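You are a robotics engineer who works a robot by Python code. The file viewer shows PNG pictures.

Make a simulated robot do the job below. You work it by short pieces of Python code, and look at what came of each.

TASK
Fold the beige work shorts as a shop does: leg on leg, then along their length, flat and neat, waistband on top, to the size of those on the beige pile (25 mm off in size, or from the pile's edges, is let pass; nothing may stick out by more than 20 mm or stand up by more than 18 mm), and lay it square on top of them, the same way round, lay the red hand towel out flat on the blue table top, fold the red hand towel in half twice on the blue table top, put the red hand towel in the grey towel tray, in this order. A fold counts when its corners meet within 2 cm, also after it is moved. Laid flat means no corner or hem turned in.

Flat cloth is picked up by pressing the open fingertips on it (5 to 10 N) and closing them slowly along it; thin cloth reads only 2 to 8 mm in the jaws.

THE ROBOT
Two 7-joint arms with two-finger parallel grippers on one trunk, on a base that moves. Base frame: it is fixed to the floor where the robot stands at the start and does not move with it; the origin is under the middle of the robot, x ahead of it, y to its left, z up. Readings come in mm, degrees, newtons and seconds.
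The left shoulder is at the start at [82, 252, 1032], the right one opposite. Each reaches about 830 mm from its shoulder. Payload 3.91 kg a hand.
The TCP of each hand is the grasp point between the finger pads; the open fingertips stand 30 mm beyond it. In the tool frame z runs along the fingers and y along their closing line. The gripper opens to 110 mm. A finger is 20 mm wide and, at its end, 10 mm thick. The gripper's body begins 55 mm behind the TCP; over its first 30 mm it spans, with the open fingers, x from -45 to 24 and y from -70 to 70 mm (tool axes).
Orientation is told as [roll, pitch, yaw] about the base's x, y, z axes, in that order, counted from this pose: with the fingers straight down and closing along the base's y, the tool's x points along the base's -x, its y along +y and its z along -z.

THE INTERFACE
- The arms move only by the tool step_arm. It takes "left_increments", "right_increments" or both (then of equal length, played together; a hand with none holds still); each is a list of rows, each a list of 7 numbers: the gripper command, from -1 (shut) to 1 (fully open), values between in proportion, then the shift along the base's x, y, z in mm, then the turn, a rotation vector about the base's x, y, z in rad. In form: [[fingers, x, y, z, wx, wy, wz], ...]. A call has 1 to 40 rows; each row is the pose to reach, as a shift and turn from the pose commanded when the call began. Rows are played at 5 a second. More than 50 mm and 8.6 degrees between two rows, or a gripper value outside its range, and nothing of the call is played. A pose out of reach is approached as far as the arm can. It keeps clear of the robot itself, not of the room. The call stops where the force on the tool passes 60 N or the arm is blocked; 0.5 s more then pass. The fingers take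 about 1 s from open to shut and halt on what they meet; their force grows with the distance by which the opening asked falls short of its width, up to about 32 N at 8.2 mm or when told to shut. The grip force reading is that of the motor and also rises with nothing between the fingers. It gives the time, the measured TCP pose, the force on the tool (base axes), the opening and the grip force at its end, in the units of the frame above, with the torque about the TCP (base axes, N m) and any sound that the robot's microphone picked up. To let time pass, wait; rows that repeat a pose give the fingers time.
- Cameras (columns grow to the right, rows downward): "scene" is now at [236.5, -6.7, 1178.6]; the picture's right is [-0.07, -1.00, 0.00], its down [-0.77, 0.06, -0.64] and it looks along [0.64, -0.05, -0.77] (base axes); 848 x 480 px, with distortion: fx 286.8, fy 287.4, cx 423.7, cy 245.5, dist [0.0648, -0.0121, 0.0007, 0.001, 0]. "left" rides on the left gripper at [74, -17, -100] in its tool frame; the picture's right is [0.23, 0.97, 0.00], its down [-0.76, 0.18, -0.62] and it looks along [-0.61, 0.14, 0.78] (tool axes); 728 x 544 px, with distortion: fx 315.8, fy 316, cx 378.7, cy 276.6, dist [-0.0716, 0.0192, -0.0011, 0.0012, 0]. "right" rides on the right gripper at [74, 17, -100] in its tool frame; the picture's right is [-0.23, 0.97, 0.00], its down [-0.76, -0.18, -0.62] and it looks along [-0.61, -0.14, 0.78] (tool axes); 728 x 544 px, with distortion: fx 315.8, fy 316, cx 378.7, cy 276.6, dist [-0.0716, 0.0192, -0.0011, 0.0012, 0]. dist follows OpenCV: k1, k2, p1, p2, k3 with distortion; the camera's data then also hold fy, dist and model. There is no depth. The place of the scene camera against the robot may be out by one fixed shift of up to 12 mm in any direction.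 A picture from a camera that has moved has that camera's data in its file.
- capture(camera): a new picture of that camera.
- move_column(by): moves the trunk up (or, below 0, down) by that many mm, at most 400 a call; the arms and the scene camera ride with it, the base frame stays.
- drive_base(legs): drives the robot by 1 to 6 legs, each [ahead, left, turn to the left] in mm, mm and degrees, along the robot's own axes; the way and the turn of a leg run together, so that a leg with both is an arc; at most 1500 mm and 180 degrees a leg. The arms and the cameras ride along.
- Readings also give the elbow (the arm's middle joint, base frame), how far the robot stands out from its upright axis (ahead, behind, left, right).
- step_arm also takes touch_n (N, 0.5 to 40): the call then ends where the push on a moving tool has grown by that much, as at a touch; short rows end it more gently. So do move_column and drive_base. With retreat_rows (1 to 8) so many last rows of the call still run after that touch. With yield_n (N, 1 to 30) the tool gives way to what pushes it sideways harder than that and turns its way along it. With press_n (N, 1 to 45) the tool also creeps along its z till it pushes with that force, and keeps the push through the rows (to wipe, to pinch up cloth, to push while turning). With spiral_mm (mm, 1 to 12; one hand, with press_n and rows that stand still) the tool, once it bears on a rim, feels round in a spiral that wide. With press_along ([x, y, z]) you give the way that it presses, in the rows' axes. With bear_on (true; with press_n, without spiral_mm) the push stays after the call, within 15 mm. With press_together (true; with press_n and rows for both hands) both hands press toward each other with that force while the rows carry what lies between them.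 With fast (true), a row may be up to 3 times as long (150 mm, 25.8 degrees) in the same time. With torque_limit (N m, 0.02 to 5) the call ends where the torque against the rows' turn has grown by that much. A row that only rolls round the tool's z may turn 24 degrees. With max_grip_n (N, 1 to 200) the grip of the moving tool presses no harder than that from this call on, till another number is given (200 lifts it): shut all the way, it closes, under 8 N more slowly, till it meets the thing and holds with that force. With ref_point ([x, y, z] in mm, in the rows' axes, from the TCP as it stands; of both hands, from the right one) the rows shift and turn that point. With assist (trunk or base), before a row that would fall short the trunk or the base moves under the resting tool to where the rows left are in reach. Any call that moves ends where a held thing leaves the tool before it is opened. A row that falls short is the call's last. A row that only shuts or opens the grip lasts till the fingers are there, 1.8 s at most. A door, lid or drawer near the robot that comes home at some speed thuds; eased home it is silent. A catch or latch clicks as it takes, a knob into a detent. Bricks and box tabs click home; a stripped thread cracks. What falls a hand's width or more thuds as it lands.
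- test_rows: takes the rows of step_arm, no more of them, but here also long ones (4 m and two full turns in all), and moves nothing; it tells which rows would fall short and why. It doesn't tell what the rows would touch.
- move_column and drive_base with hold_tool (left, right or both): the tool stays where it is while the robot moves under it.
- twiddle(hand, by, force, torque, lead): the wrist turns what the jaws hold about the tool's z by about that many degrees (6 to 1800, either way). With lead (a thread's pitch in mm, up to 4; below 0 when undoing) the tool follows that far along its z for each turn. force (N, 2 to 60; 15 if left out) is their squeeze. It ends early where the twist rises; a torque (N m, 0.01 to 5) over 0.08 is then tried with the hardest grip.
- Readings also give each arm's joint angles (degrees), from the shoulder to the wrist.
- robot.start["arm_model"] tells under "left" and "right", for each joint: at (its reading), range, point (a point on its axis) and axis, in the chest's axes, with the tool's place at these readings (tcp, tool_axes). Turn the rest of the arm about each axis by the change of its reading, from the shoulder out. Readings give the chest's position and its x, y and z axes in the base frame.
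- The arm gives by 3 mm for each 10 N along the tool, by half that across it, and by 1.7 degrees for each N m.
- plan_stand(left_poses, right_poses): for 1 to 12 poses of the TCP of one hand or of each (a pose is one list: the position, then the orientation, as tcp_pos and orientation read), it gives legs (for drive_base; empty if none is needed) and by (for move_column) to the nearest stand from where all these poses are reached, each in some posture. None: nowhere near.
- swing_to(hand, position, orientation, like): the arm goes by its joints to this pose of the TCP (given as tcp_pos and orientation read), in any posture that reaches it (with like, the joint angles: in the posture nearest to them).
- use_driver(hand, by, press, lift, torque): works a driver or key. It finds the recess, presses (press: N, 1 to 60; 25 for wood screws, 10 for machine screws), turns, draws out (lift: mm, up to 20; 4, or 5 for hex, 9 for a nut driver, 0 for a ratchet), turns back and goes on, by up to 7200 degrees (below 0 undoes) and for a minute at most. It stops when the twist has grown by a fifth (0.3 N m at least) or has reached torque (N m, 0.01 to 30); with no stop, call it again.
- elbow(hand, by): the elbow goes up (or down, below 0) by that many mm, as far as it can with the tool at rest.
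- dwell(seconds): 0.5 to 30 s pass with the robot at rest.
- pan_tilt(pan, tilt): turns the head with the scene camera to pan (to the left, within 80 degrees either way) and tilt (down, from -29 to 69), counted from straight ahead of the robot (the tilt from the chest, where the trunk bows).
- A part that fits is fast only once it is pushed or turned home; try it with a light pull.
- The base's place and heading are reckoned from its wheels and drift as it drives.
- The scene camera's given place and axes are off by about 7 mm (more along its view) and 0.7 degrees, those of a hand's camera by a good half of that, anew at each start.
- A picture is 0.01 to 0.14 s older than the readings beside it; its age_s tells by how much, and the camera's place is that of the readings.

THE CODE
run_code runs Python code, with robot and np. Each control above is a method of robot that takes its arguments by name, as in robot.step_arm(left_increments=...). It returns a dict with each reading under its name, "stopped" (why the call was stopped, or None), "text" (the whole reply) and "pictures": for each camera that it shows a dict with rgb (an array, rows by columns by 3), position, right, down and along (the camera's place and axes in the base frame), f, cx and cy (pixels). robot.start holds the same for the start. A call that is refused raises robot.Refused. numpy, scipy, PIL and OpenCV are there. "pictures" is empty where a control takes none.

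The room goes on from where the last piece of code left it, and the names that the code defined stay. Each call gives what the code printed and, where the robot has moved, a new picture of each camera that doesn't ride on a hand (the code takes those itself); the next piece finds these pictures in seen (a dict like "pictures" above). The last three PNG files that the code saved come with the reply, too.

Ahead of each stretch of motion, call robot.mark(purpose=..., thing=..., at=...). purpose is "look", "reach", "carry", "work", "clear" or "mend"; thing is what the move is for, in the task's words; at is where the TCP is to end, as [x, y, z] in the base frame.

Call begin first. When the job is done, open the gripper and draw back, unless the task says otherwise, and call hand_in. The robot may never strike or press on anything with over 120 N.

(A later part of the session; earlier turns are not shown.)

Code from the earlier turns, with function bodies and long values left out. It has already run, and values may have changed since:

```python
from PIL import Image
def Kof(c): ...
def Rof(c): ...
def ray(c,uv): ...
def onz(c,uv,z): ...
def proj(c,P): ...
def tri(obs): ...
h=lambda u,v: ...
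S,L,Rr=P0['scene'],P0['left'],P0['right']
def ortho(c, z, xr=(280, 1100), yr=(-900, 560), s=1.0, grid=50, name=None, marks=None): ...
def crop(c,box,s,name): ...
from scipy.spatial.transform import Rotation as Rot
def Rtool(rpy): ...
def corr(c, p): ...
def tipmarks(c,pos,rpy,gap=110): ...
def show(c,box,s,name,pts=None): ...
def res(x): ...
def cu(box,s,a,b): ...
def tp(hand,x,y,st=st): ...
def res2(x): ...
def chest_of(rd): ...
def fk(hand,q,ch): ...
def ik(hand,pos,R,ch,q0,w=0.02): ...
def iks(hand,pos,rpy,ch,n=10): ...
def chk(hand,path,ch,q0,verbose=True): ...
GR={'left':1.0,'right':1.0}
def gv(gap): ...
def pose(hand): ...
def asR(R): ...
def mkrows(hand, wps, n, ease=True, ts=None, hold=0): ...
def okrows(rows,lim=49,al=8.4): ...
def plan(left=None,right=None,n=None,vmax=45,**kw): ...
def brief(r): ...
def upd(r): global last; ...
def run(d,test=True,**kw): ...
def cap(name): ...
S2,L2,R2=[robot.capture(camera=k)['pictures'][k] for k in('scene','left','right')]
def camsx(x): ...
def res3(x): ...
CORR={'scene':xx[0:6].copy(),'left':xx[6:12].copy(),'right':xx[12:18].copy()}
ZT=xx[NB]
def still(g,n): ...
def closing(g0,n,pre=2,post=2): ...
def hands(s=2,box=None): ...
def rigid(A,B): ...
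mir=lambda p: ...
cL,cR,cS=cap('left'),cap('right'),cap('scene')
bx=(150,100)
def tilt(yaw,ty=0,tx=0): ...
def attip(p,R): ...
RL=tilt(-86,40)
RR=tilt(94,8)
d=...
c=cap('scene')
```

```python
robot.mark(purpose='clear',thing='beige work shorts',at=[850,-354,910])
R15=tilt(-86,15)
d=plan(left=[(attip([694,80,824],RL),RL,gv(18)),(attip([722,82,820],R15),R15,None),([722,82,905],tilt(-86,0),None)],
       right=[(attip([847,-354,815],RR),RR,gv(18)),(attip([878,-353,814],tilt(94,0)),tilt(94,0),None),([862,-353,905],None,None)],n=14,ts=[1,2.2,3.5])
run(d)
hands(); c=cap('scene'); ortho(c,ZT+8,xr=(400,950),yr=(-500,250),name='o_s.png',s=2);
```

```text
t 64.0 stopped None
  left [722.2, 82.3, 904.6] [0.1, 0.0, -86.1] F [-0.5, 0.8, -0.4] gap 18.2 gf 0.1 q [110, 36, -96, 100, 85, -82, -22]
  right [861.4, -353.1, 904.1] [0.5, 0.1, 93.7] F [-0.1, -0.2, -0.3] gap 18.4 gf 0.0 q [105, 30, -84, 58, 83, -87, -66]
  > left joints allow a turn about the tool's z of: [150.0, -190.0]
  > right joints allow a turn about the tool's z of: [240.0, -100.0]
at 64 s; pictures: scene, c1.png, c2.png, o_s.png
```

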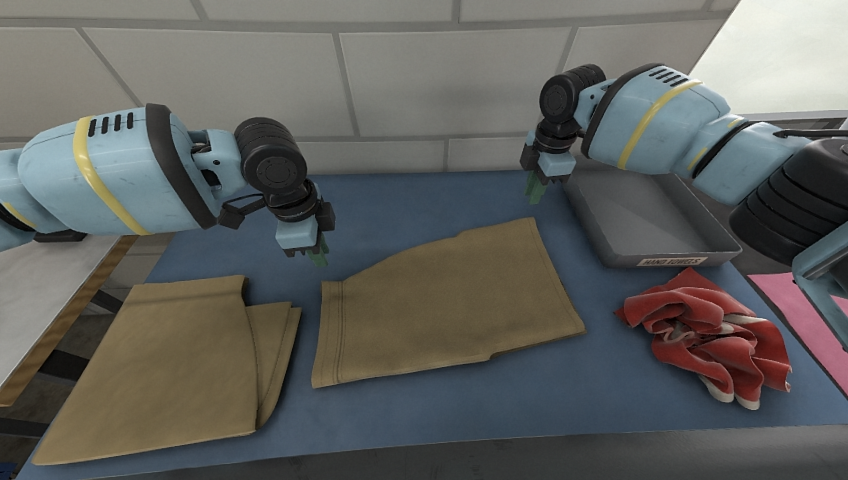

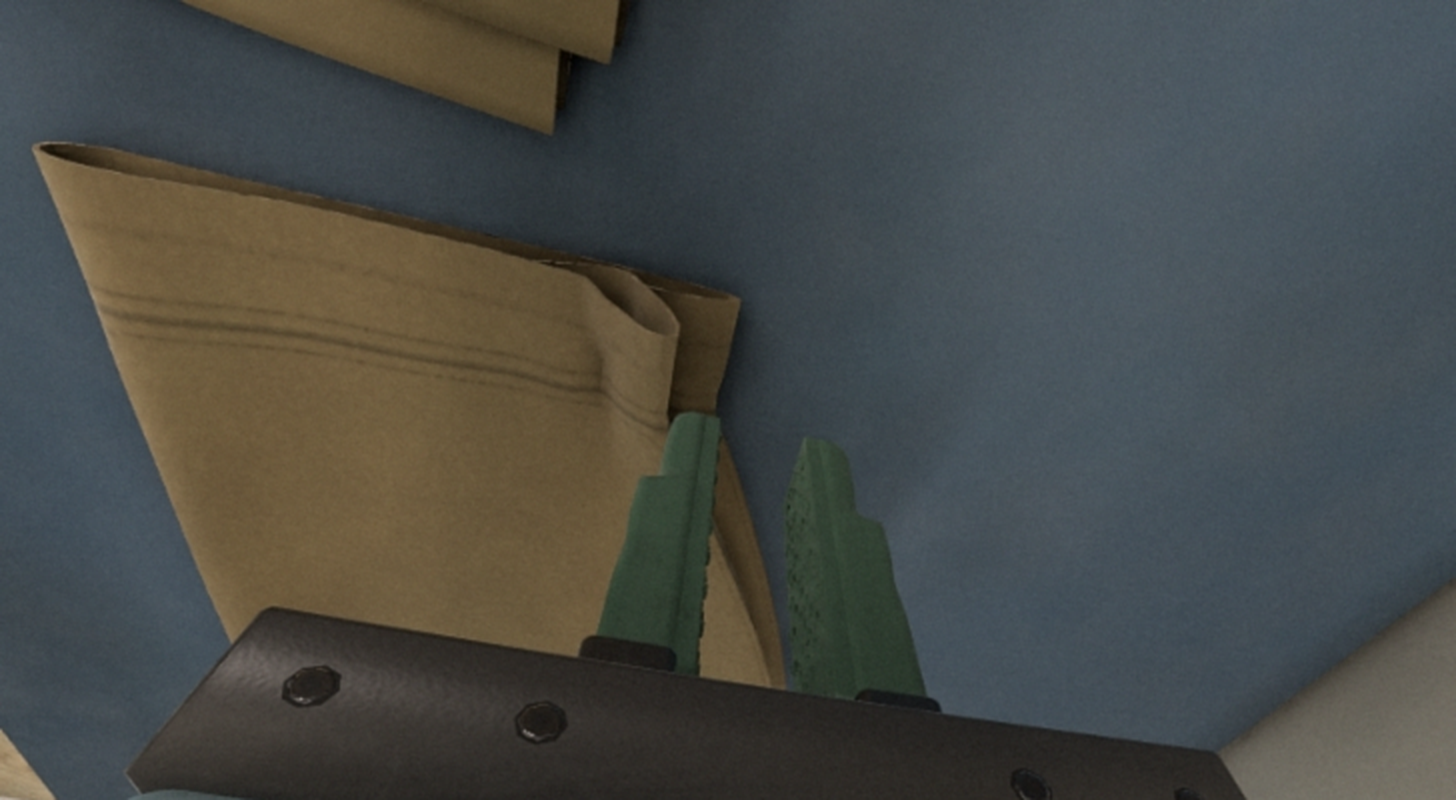

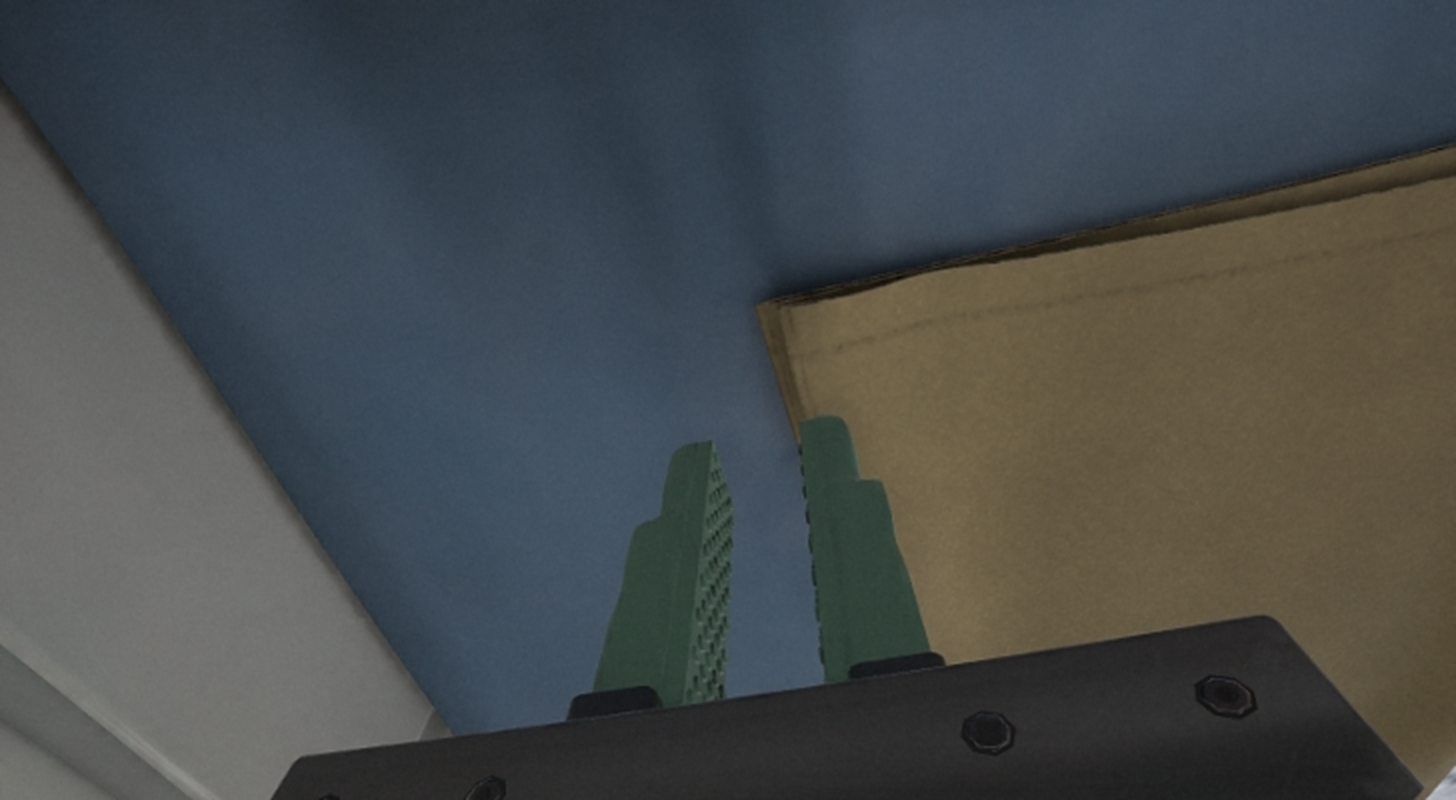

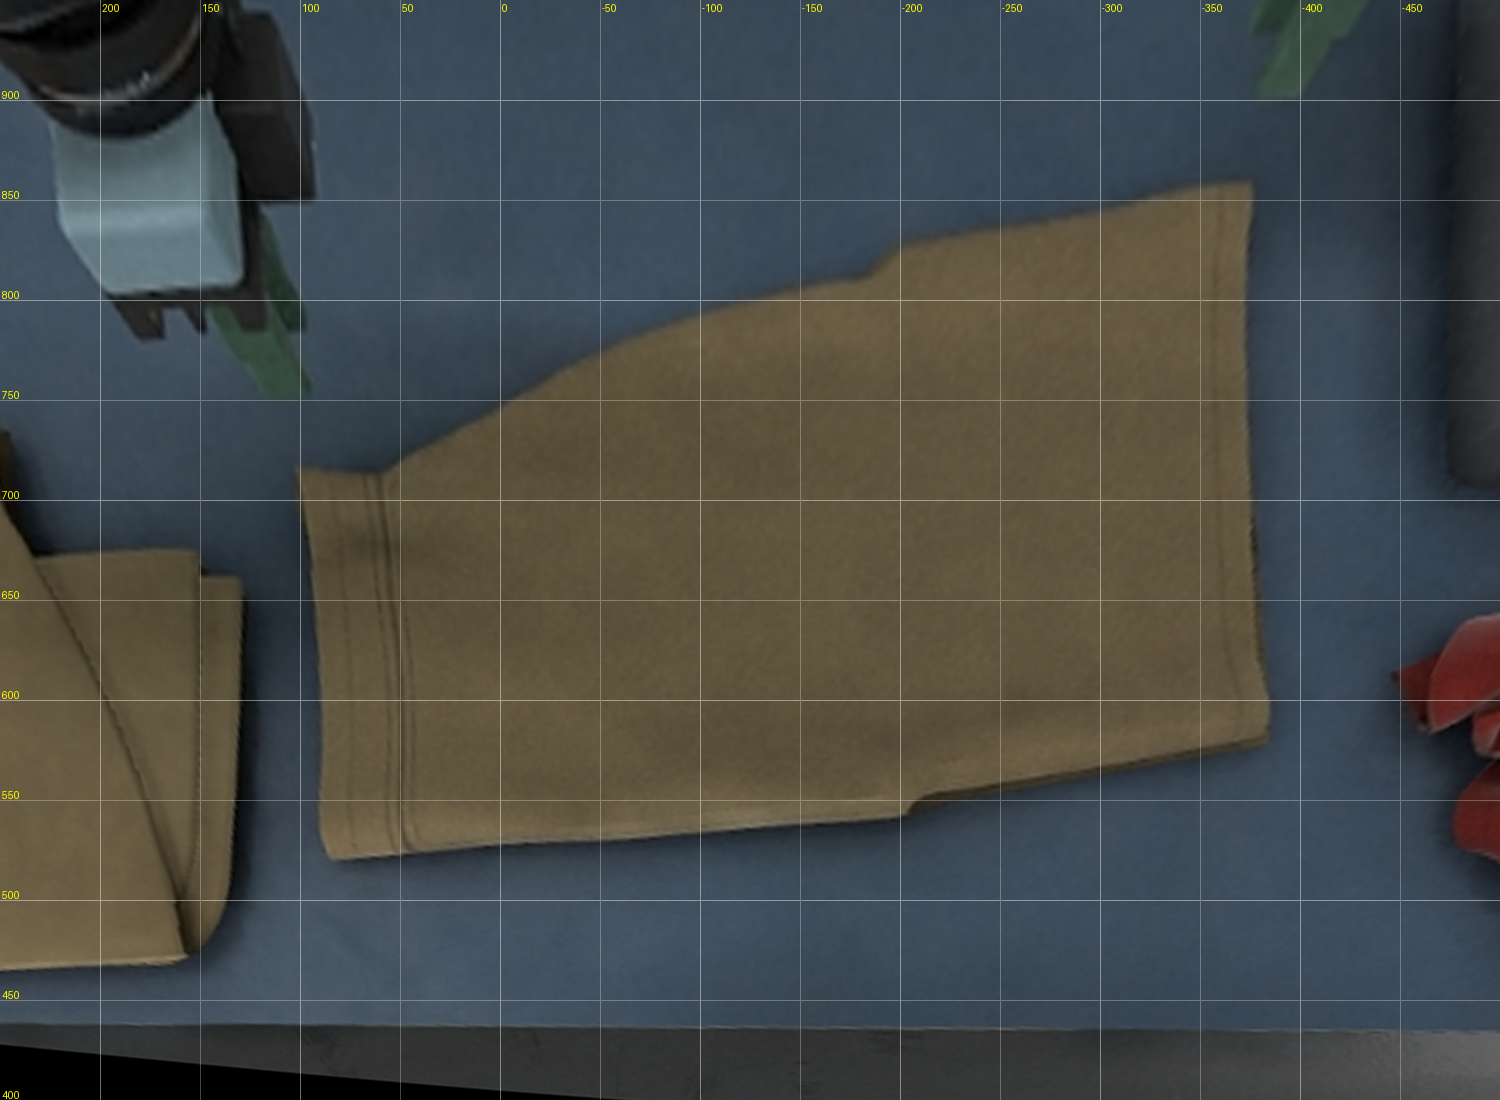

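```python
cL,cS=cap('left'),cap('scene'); S4=cS
print('tab',tri([(cL,h(676,333)),(cS,proj(cS,[716,102,808.9])[0])]))
robot.mark(purpose='work',thing='beige work shorts',at=[697,79,842])
run(plan(left=[([686,79,878],None,-1),([692,79,856],None,None),([697,79,845],None,None)],n=7,ts=[2,3,3.7]))
run({'left_increments':still(-1,6)},test=False,press_n=8)
cL=cap('left'); Image.fromarray(cL['rgb']).crop((150,100,580,380)).resize((1290,840),Image.LANCZOS).save('c3.png')
run(plan(left=[([695,76,905],None,None)],n=4))
cL=cap('left'); Image.fromarray(cL['rgb']).crop((0,0,728,400)).resize((1456,800),Image.LANCZOS).save('c1.png')
show(S4,(20,260,320,480),5,'c2.png')
```

```text
tab (array([697.6,  92.7, 836.5]), [1.7, 1.7])
t 65.7 stopped None
  left [697.5, 79.2, 844.7] [-0.4, 0.1, -86.2] F [-0.2, 0.5, 0.2] gap 0.0 gf 21.4 q [104, 36, -98, 102, 79, -78, -18]
  right [861.7, -353.1, 904.0] [0.5, 0.1, 93.7] F [-0.1, 0.0, -0.3] gap 18.4 gf 0.0 q [105, 30, -84, 58, 83, -87, -66]
  > left joints allow a turn about the tool's z of: [150.0, -190.0]
t 67.1 stopped None
  left [697.9, 78.9, 834.3] [-0.2, 0.1, -86.2] F [-1.6, 1.8, 8.0] gap 0.0 gf 21.8 q [103, 36, -99, 101, 78, -77, -19]
  right [861.1, -353.2, 904.1] [0.5, 0.1, 93.7] F [-0.1, -0.1, -0.2] gap 18.4 gf 0.0 q [105, 30, -84, 58, 83, -87, -66]
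  > left joints allow a turn about the tool's z of: [150.0, -190.0]
t 68.4 stopped None
  left [694.5, 76.3, 901.2] [-0.2, 0.1, -86.1] F [0.4, 0.7, 0.2] gap 0.0 gf 22.0 q [108, 38, -94, 106, 83, -84, -17]
  right [861.6, -353.1, 904.0] [0.5, 0.1, 93.7] F [-0.1, -0.1, -0.2] gap 18.4 gf 0.1 q [105, 30, -84, 58, 83, -87, -66]
  > left joints allow a turn about the tool's z of: [150.0, -190.0]
at 68 s; pictures: scene, c3.png, c1.png, c2.png
```

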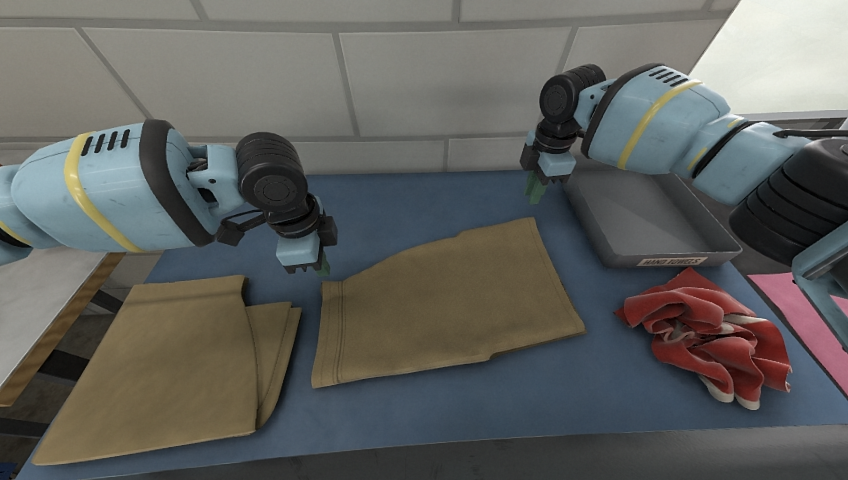

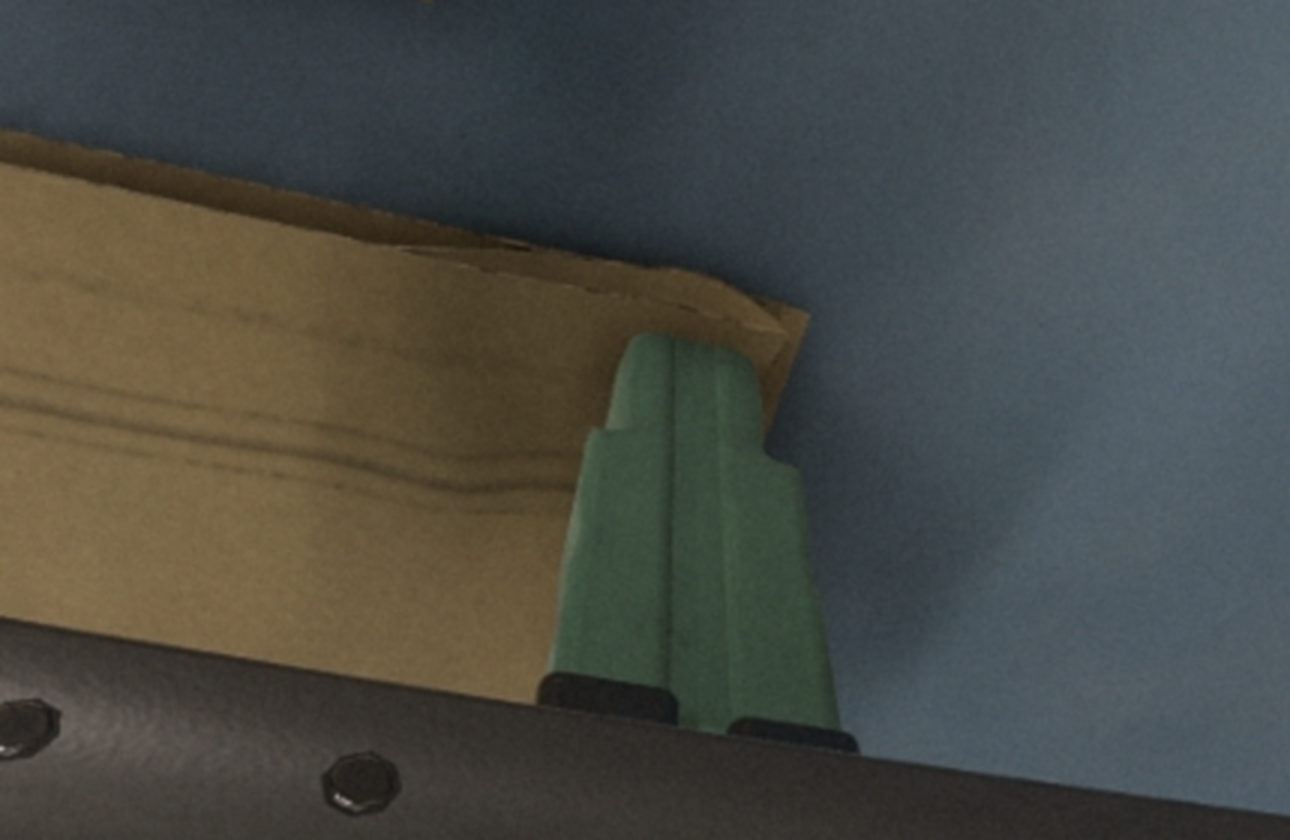

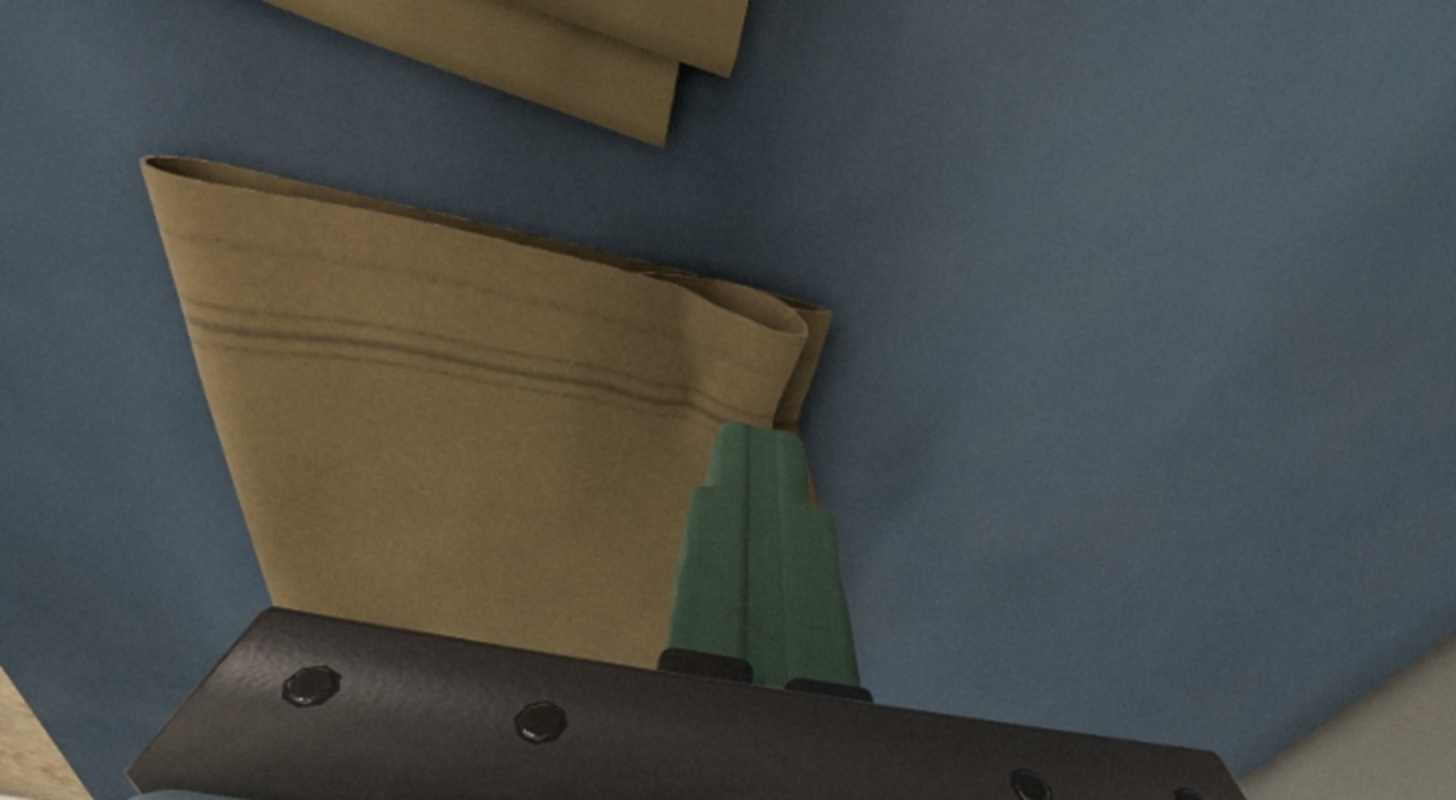

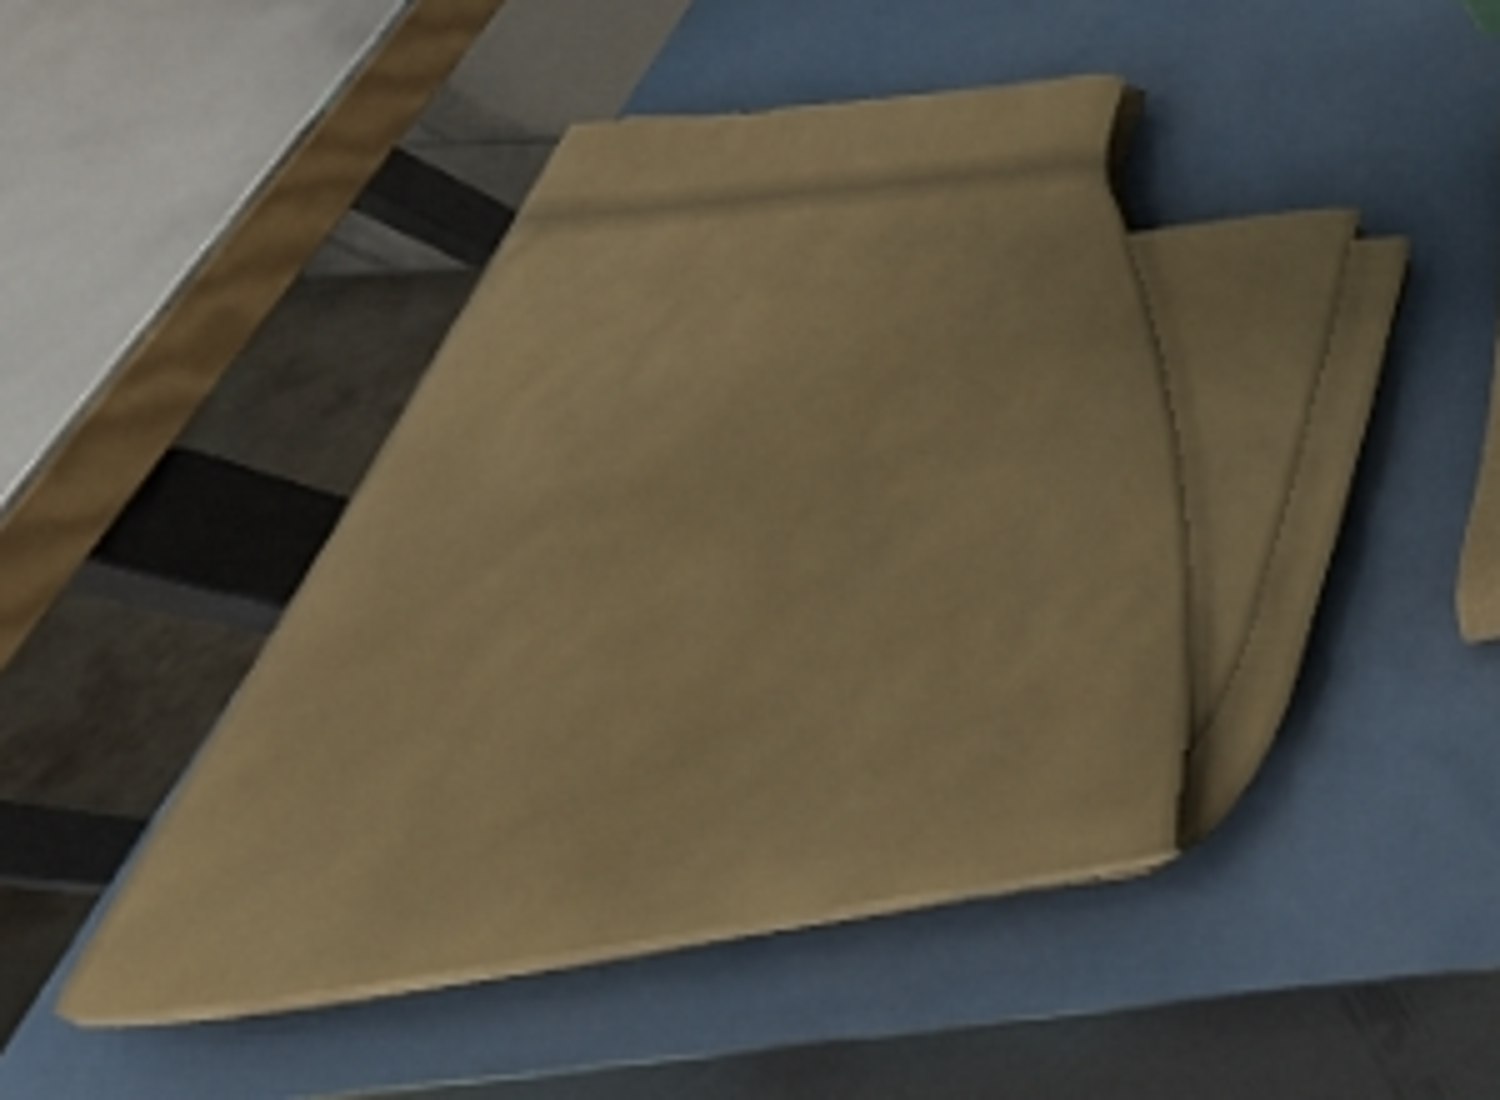

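```python
S4raw=robot.capture(camera='scene')['pictures']['scene']; S4=corr(S4raw,CORR['scene']); S2c=corr(S2,CORR['scene']); S0c=corr(S,CORR['scene'])
show(S4,(540,140,820,420),4,'c1.png'); show(S2,(550,95,760,295),5.5,'c2.png')
im=np.hstack([ortho(c,826,xr=(420,780),yr=(90,480),s=1.5) for c in (S0c,S2c,S4)]); Image.fromarray(im).save('c3.png')
print('cart',tri([(S2c,h(178,772)),(corr(L2,CORR['left']),h(1335,358))]))
print('left table corner',tri([(S2c,h(296,520)),(corr(L2,CORR['left']),h(1297,474)),(S0c,h(85,483))]))
```

```text
cart (array([ 532.3, 1175.2,  144.8]), [1.3, 1.3])
left table corner (array([524.7, 472.2, 871. ]), [1.1, 0.7, 1.0])
at 68 s; pictures: c1.png, c2.png, c3.png
```

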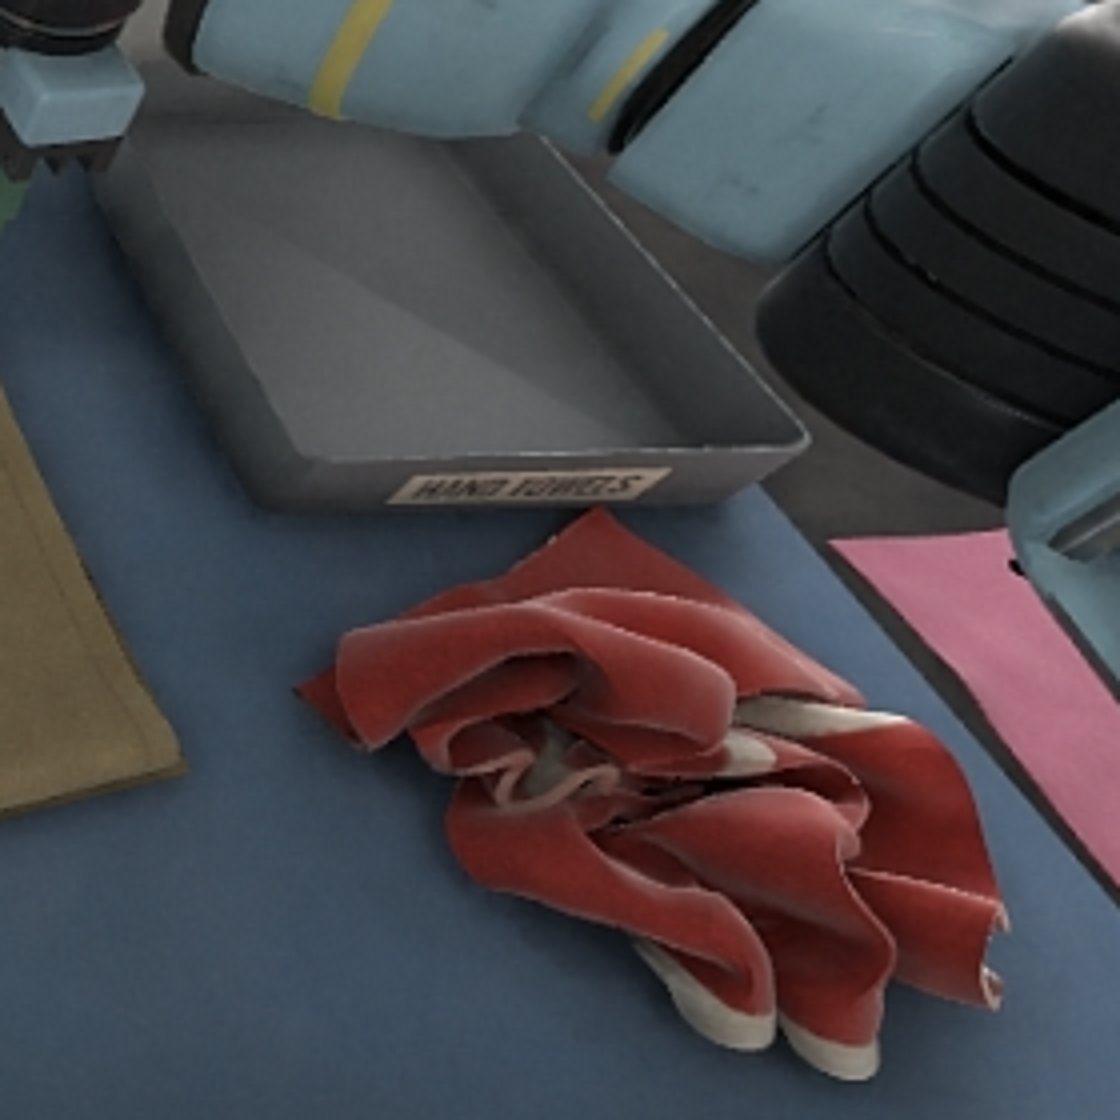

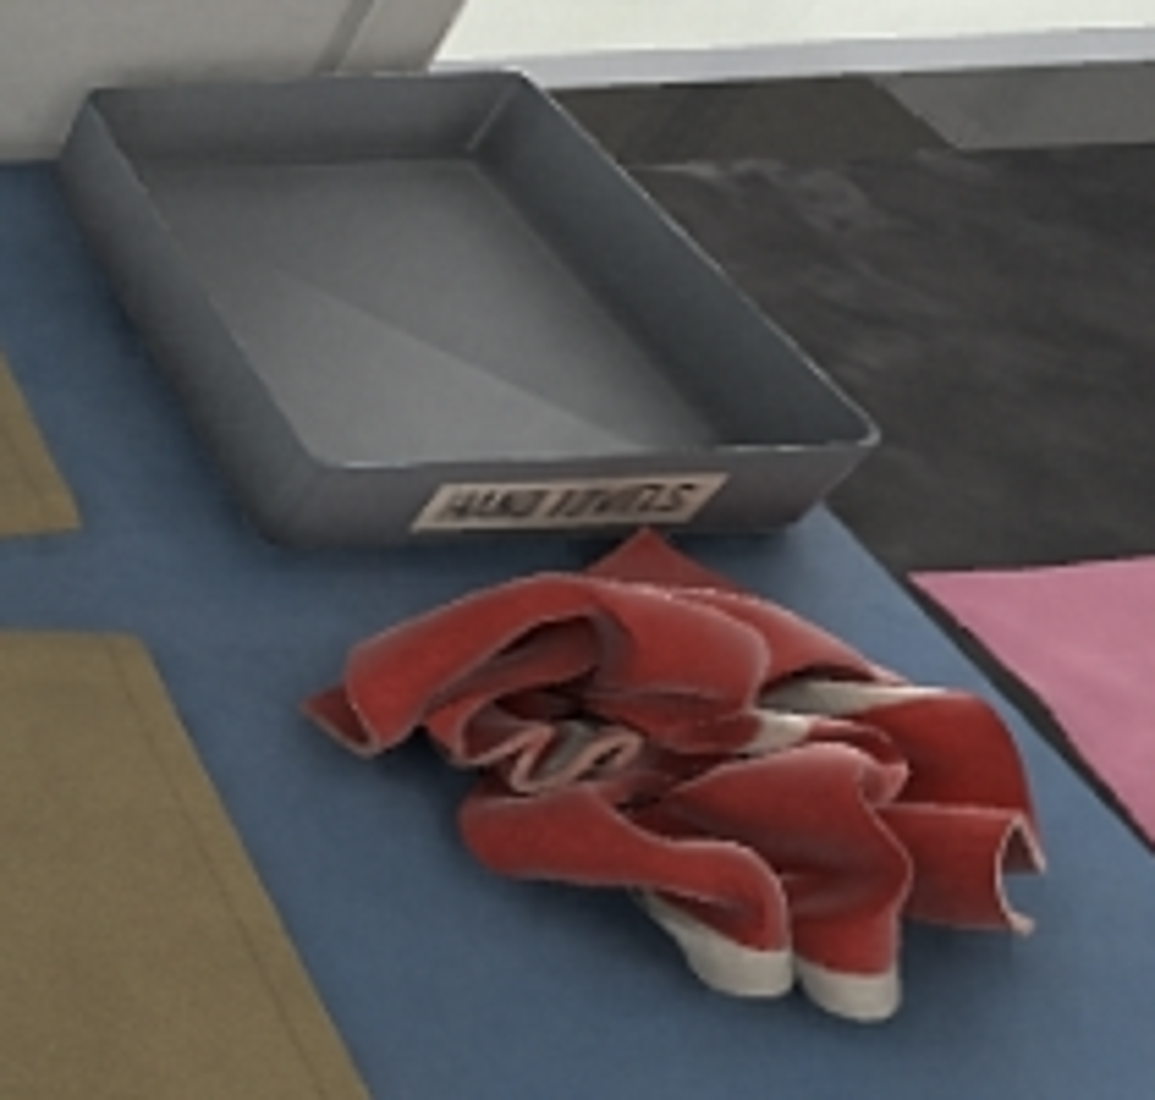

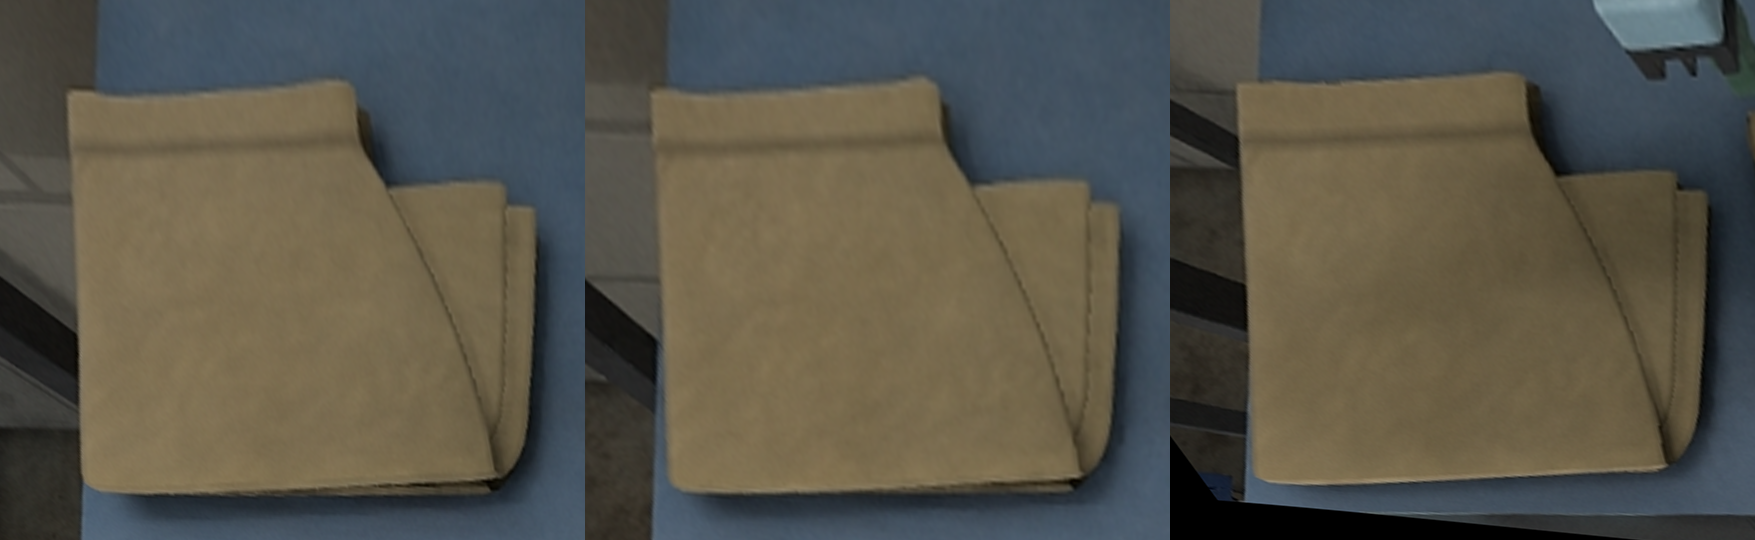

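```python
cL=cap('left'); a=onz(cL,h(141,158),808); b=onz(cL,h(832,311),806); print('waist edge',a,b)
hd=np.radians(3.7); uu=np.array([-np.sin(hd),np.cos(hd)]); vv=np.array([np.cos(hd),np.sin(hd)])
w0=np.array([520,88.]); f0=w0-270*uu
pn=f0+35*vv; pf=f0+243*vv; print(f0,pn,pf)
robot.mark(purpose='reach',thing='beige work shorts',at=[pn[0],pn[1],850])
d=plan(left=[([625,-60,915],[0,0,-40],gv(60)),([pn[0],pn[1],885],[0,0,3.7],gv(90))],right=[([825,-255,915],[0,0,140],gv(60)),([pf[0],pf[1],885],[0,0,183.7],gv(90))])
run(d)
hands(); c=cap('scene'); ortho(c,ZT+8,xr=(400,950),yr=(-500,250),name='o_s.png',s=2,marks=[pn+45*uu,pn-45*uu,pf+45*uu,pf-45*uu]);
```

```text
waist edge [515.7  85.  808. ] [711.1  98.4 806. ]
[ 537.4 -181.4] [ 572.4 -179.2] [ 779.9 -165.8]
t 71.8 stopped None
  left [571.8, -179.8, 885.1] [0.3, 0.1, 4.1] F [-0.2, 0.1, -0.4] gap 90.7 gf 0.1 q [101, -2, -94, 98, 77, -89, 105]
  right [779.9, -166.0, 885.4] [-0.2, 0.1, -176.3] F [-0.1, 0.0, -0.3] gap 90.2 gf 0.0 q [103, 19, -88, 78, 80, -86, -125]
  > left joints allow a turn about the tool's z of: [270.0, -80.0]
  > right joints allow a turn about the tool's z of: [300.0, -40.0]
at 72 s; pictures: scene, c1.png, c2.png, o_s.png
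```

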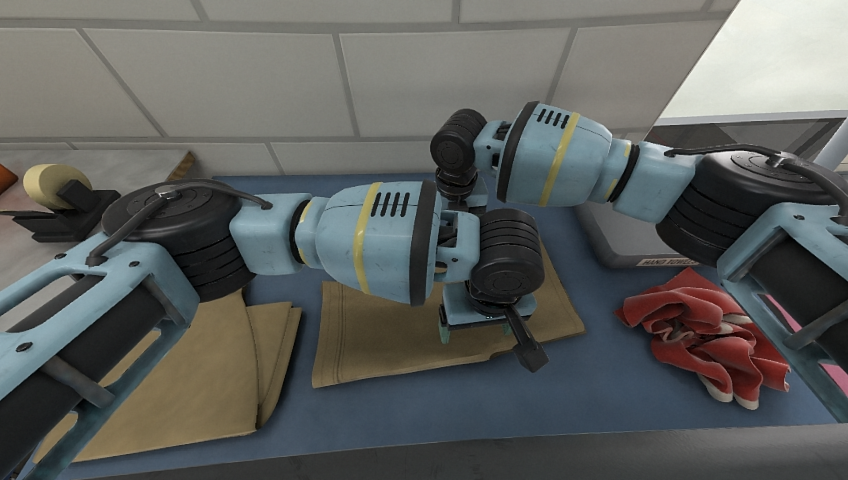

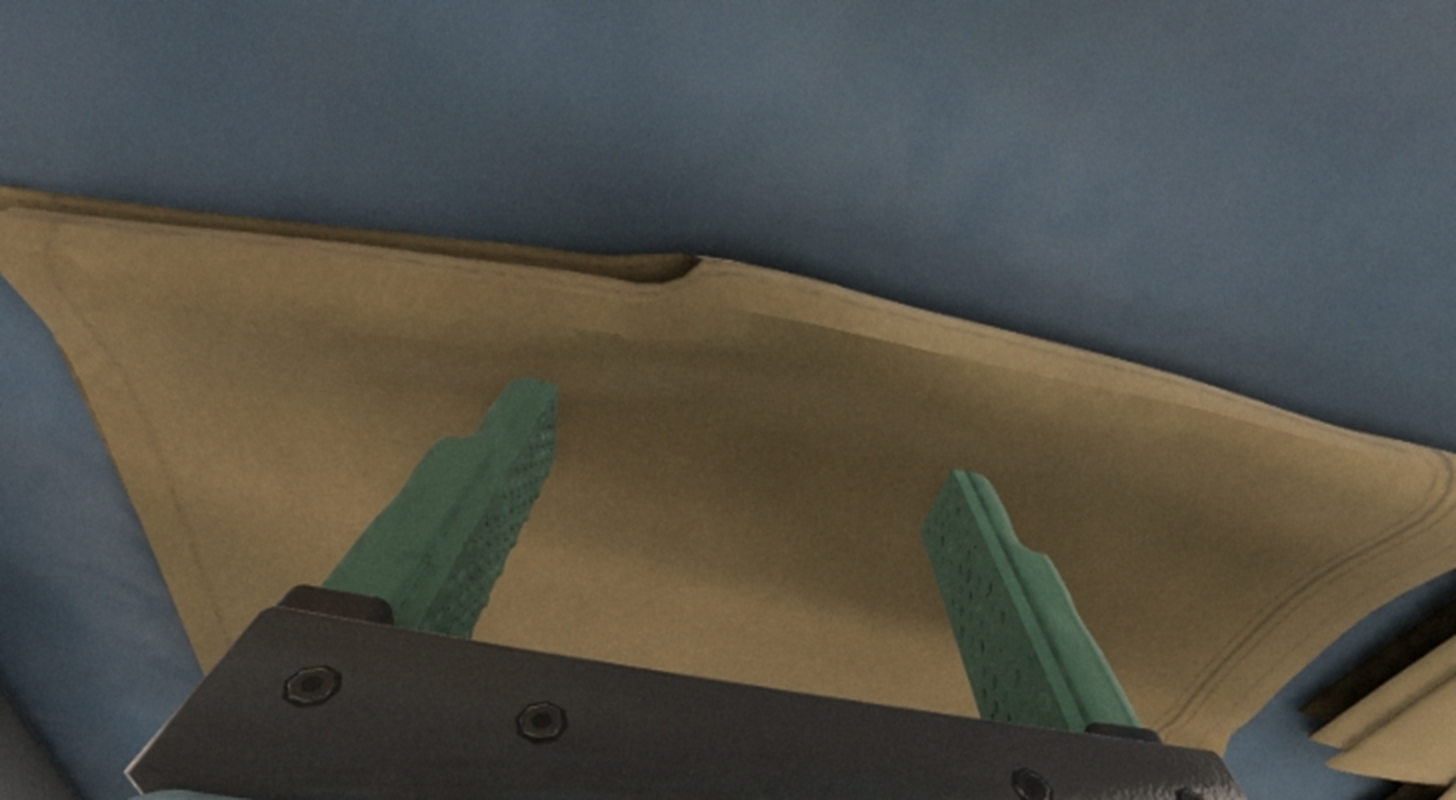

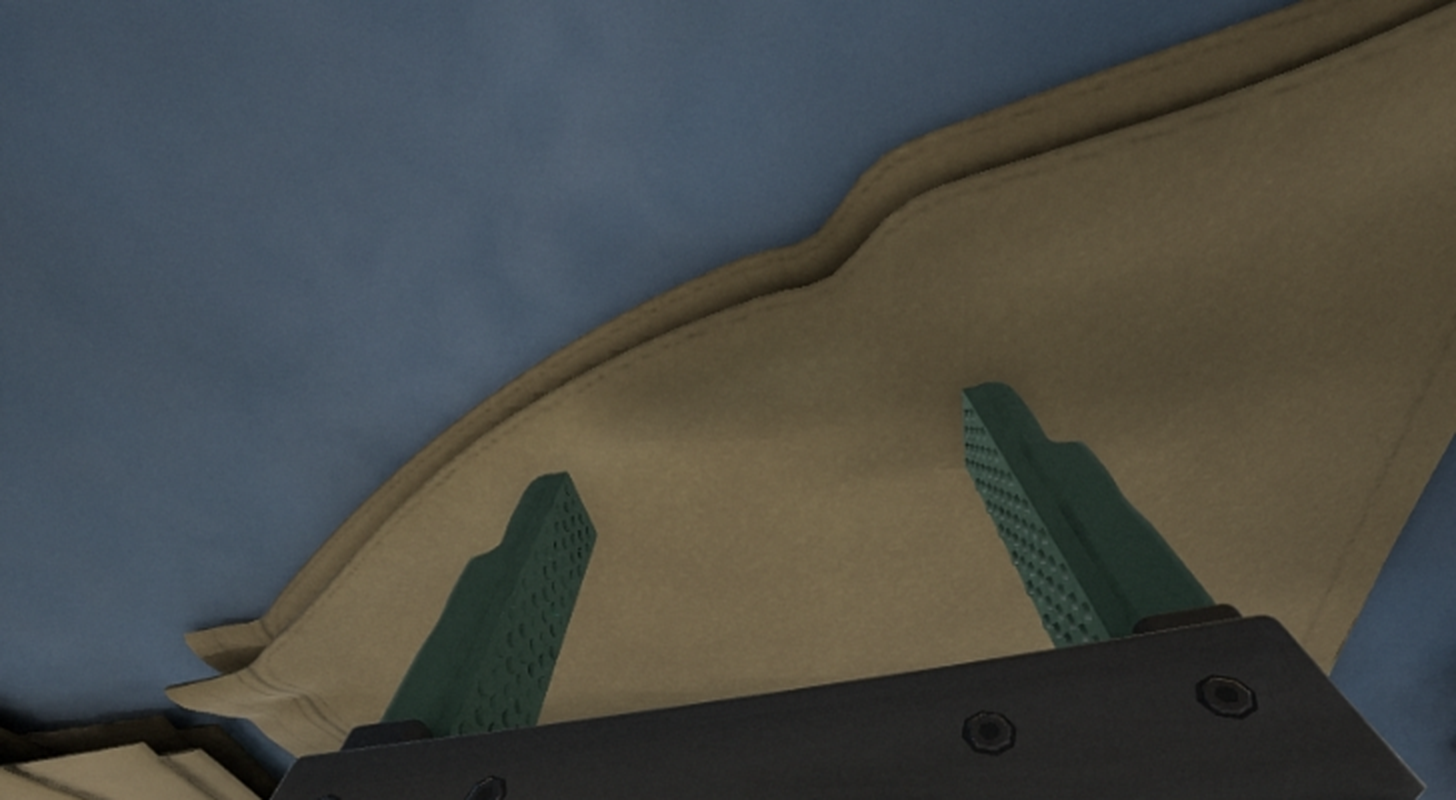

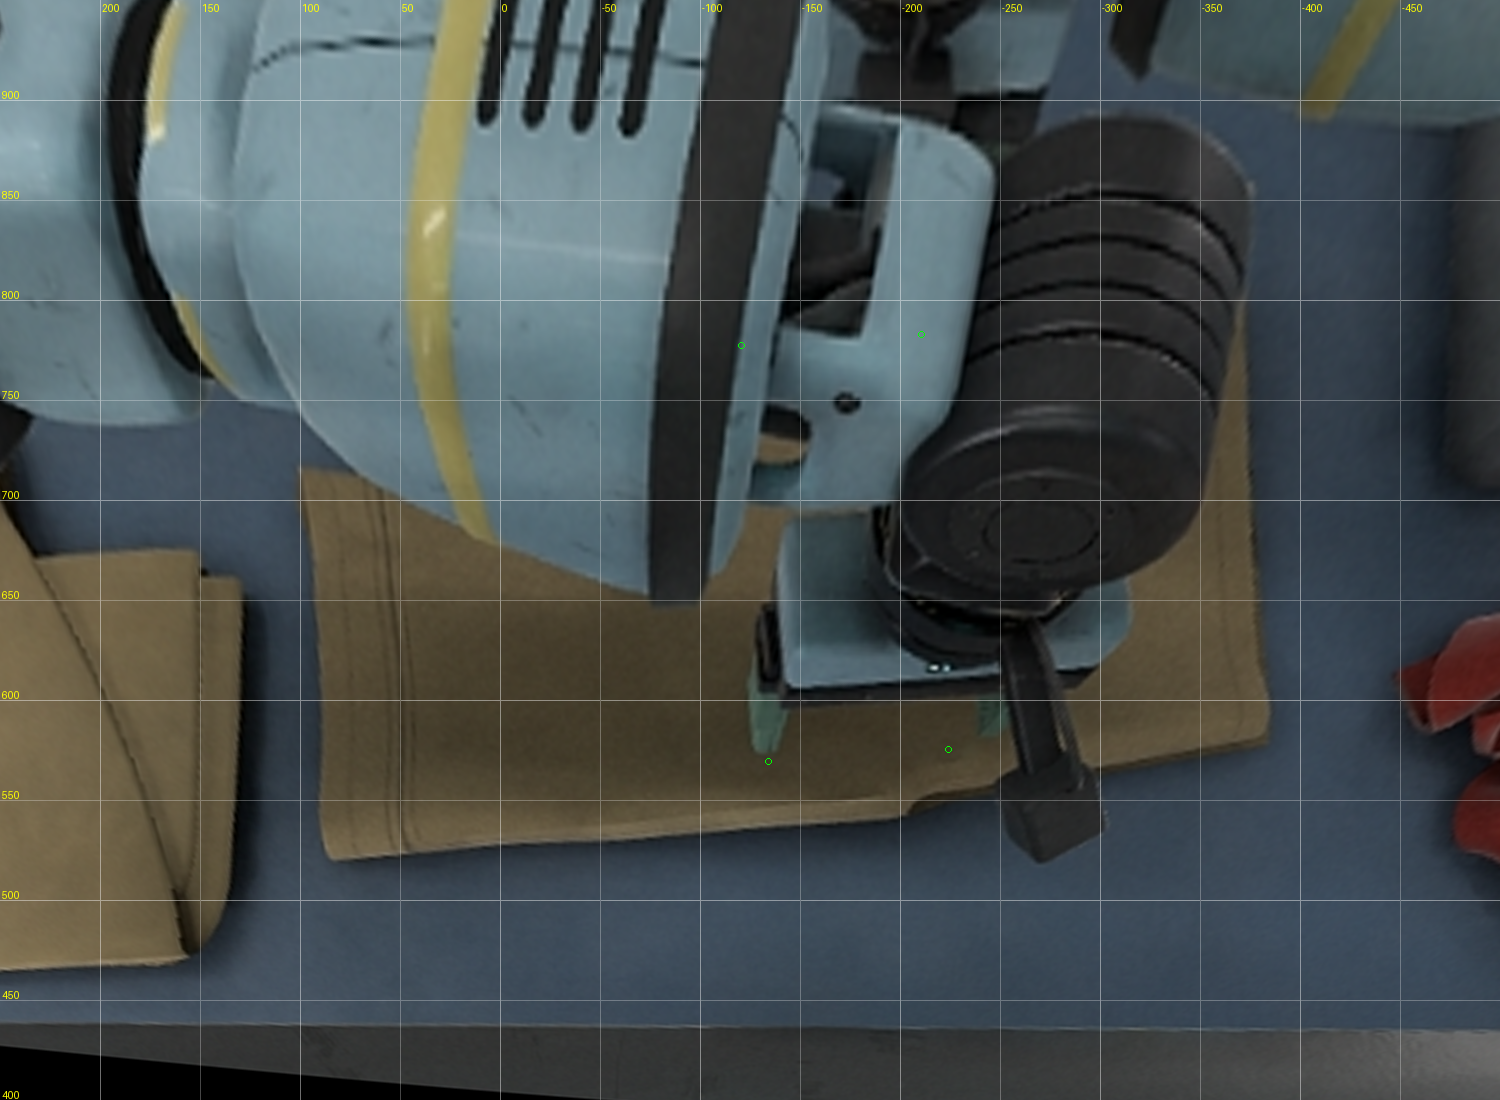

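```python
pf=f0+236*vv
run(plan(left=[([pn[0],pn[1],840],None,None)],right=[([pf[0],pf[1],842],None,None)],n=4))
run({'left_increments':closing(GR['left'],10,4,2),'right_increments':closing(GR['right'],10,4,2)},test=False,press_n=10,max_grip_n=200)
hands();
```

```text
t 73.4 stopped None
  left [572.7, -178.5, 839.6] [0.4, 0.2, 4.0] F [-0.5, 0.5, 0.1] gap 90.0 gf 0.1 q [98, -3, -98, 95, 74, -85, 104]
  right [772.9, -166.1, 842.2] [-0.2, 0.0, -176.4] F [0.1, 0.0, 0.0] gap 90.2 gf 0.1 q [100, 19, -91, 77, 78, -82, -124]
  > left joints allow a turn about the tool's z of: [270.0, -90.0]
  > right joints allow a turn about the tool's z of: [320.0, -40.0]
t 79.0 stopped None
  left [573.0, -178.8, 835.1] [-0.2, -0.4, 4.1] F [2.2, 0.4, 10.6] gap 10.3 gf 31.0 q [98, -2, -98, 95, 72, -85, 104]
  right [772.8, -163.8, 839.4] [-0.6, -0.2, -176.2] F [-2.9, 2.4, 10.3] gap 7.4 gf 25.2 q [100, 18, -91, 76, 78, -81, -125]
  > left joints allow a turn about the tool's z of: [270.0, -90.0]
  > right joints allow a turn about the tool's z of: [320.0, -40.0]
at 79 s; pictures: scene, c1.png, c2.png
```

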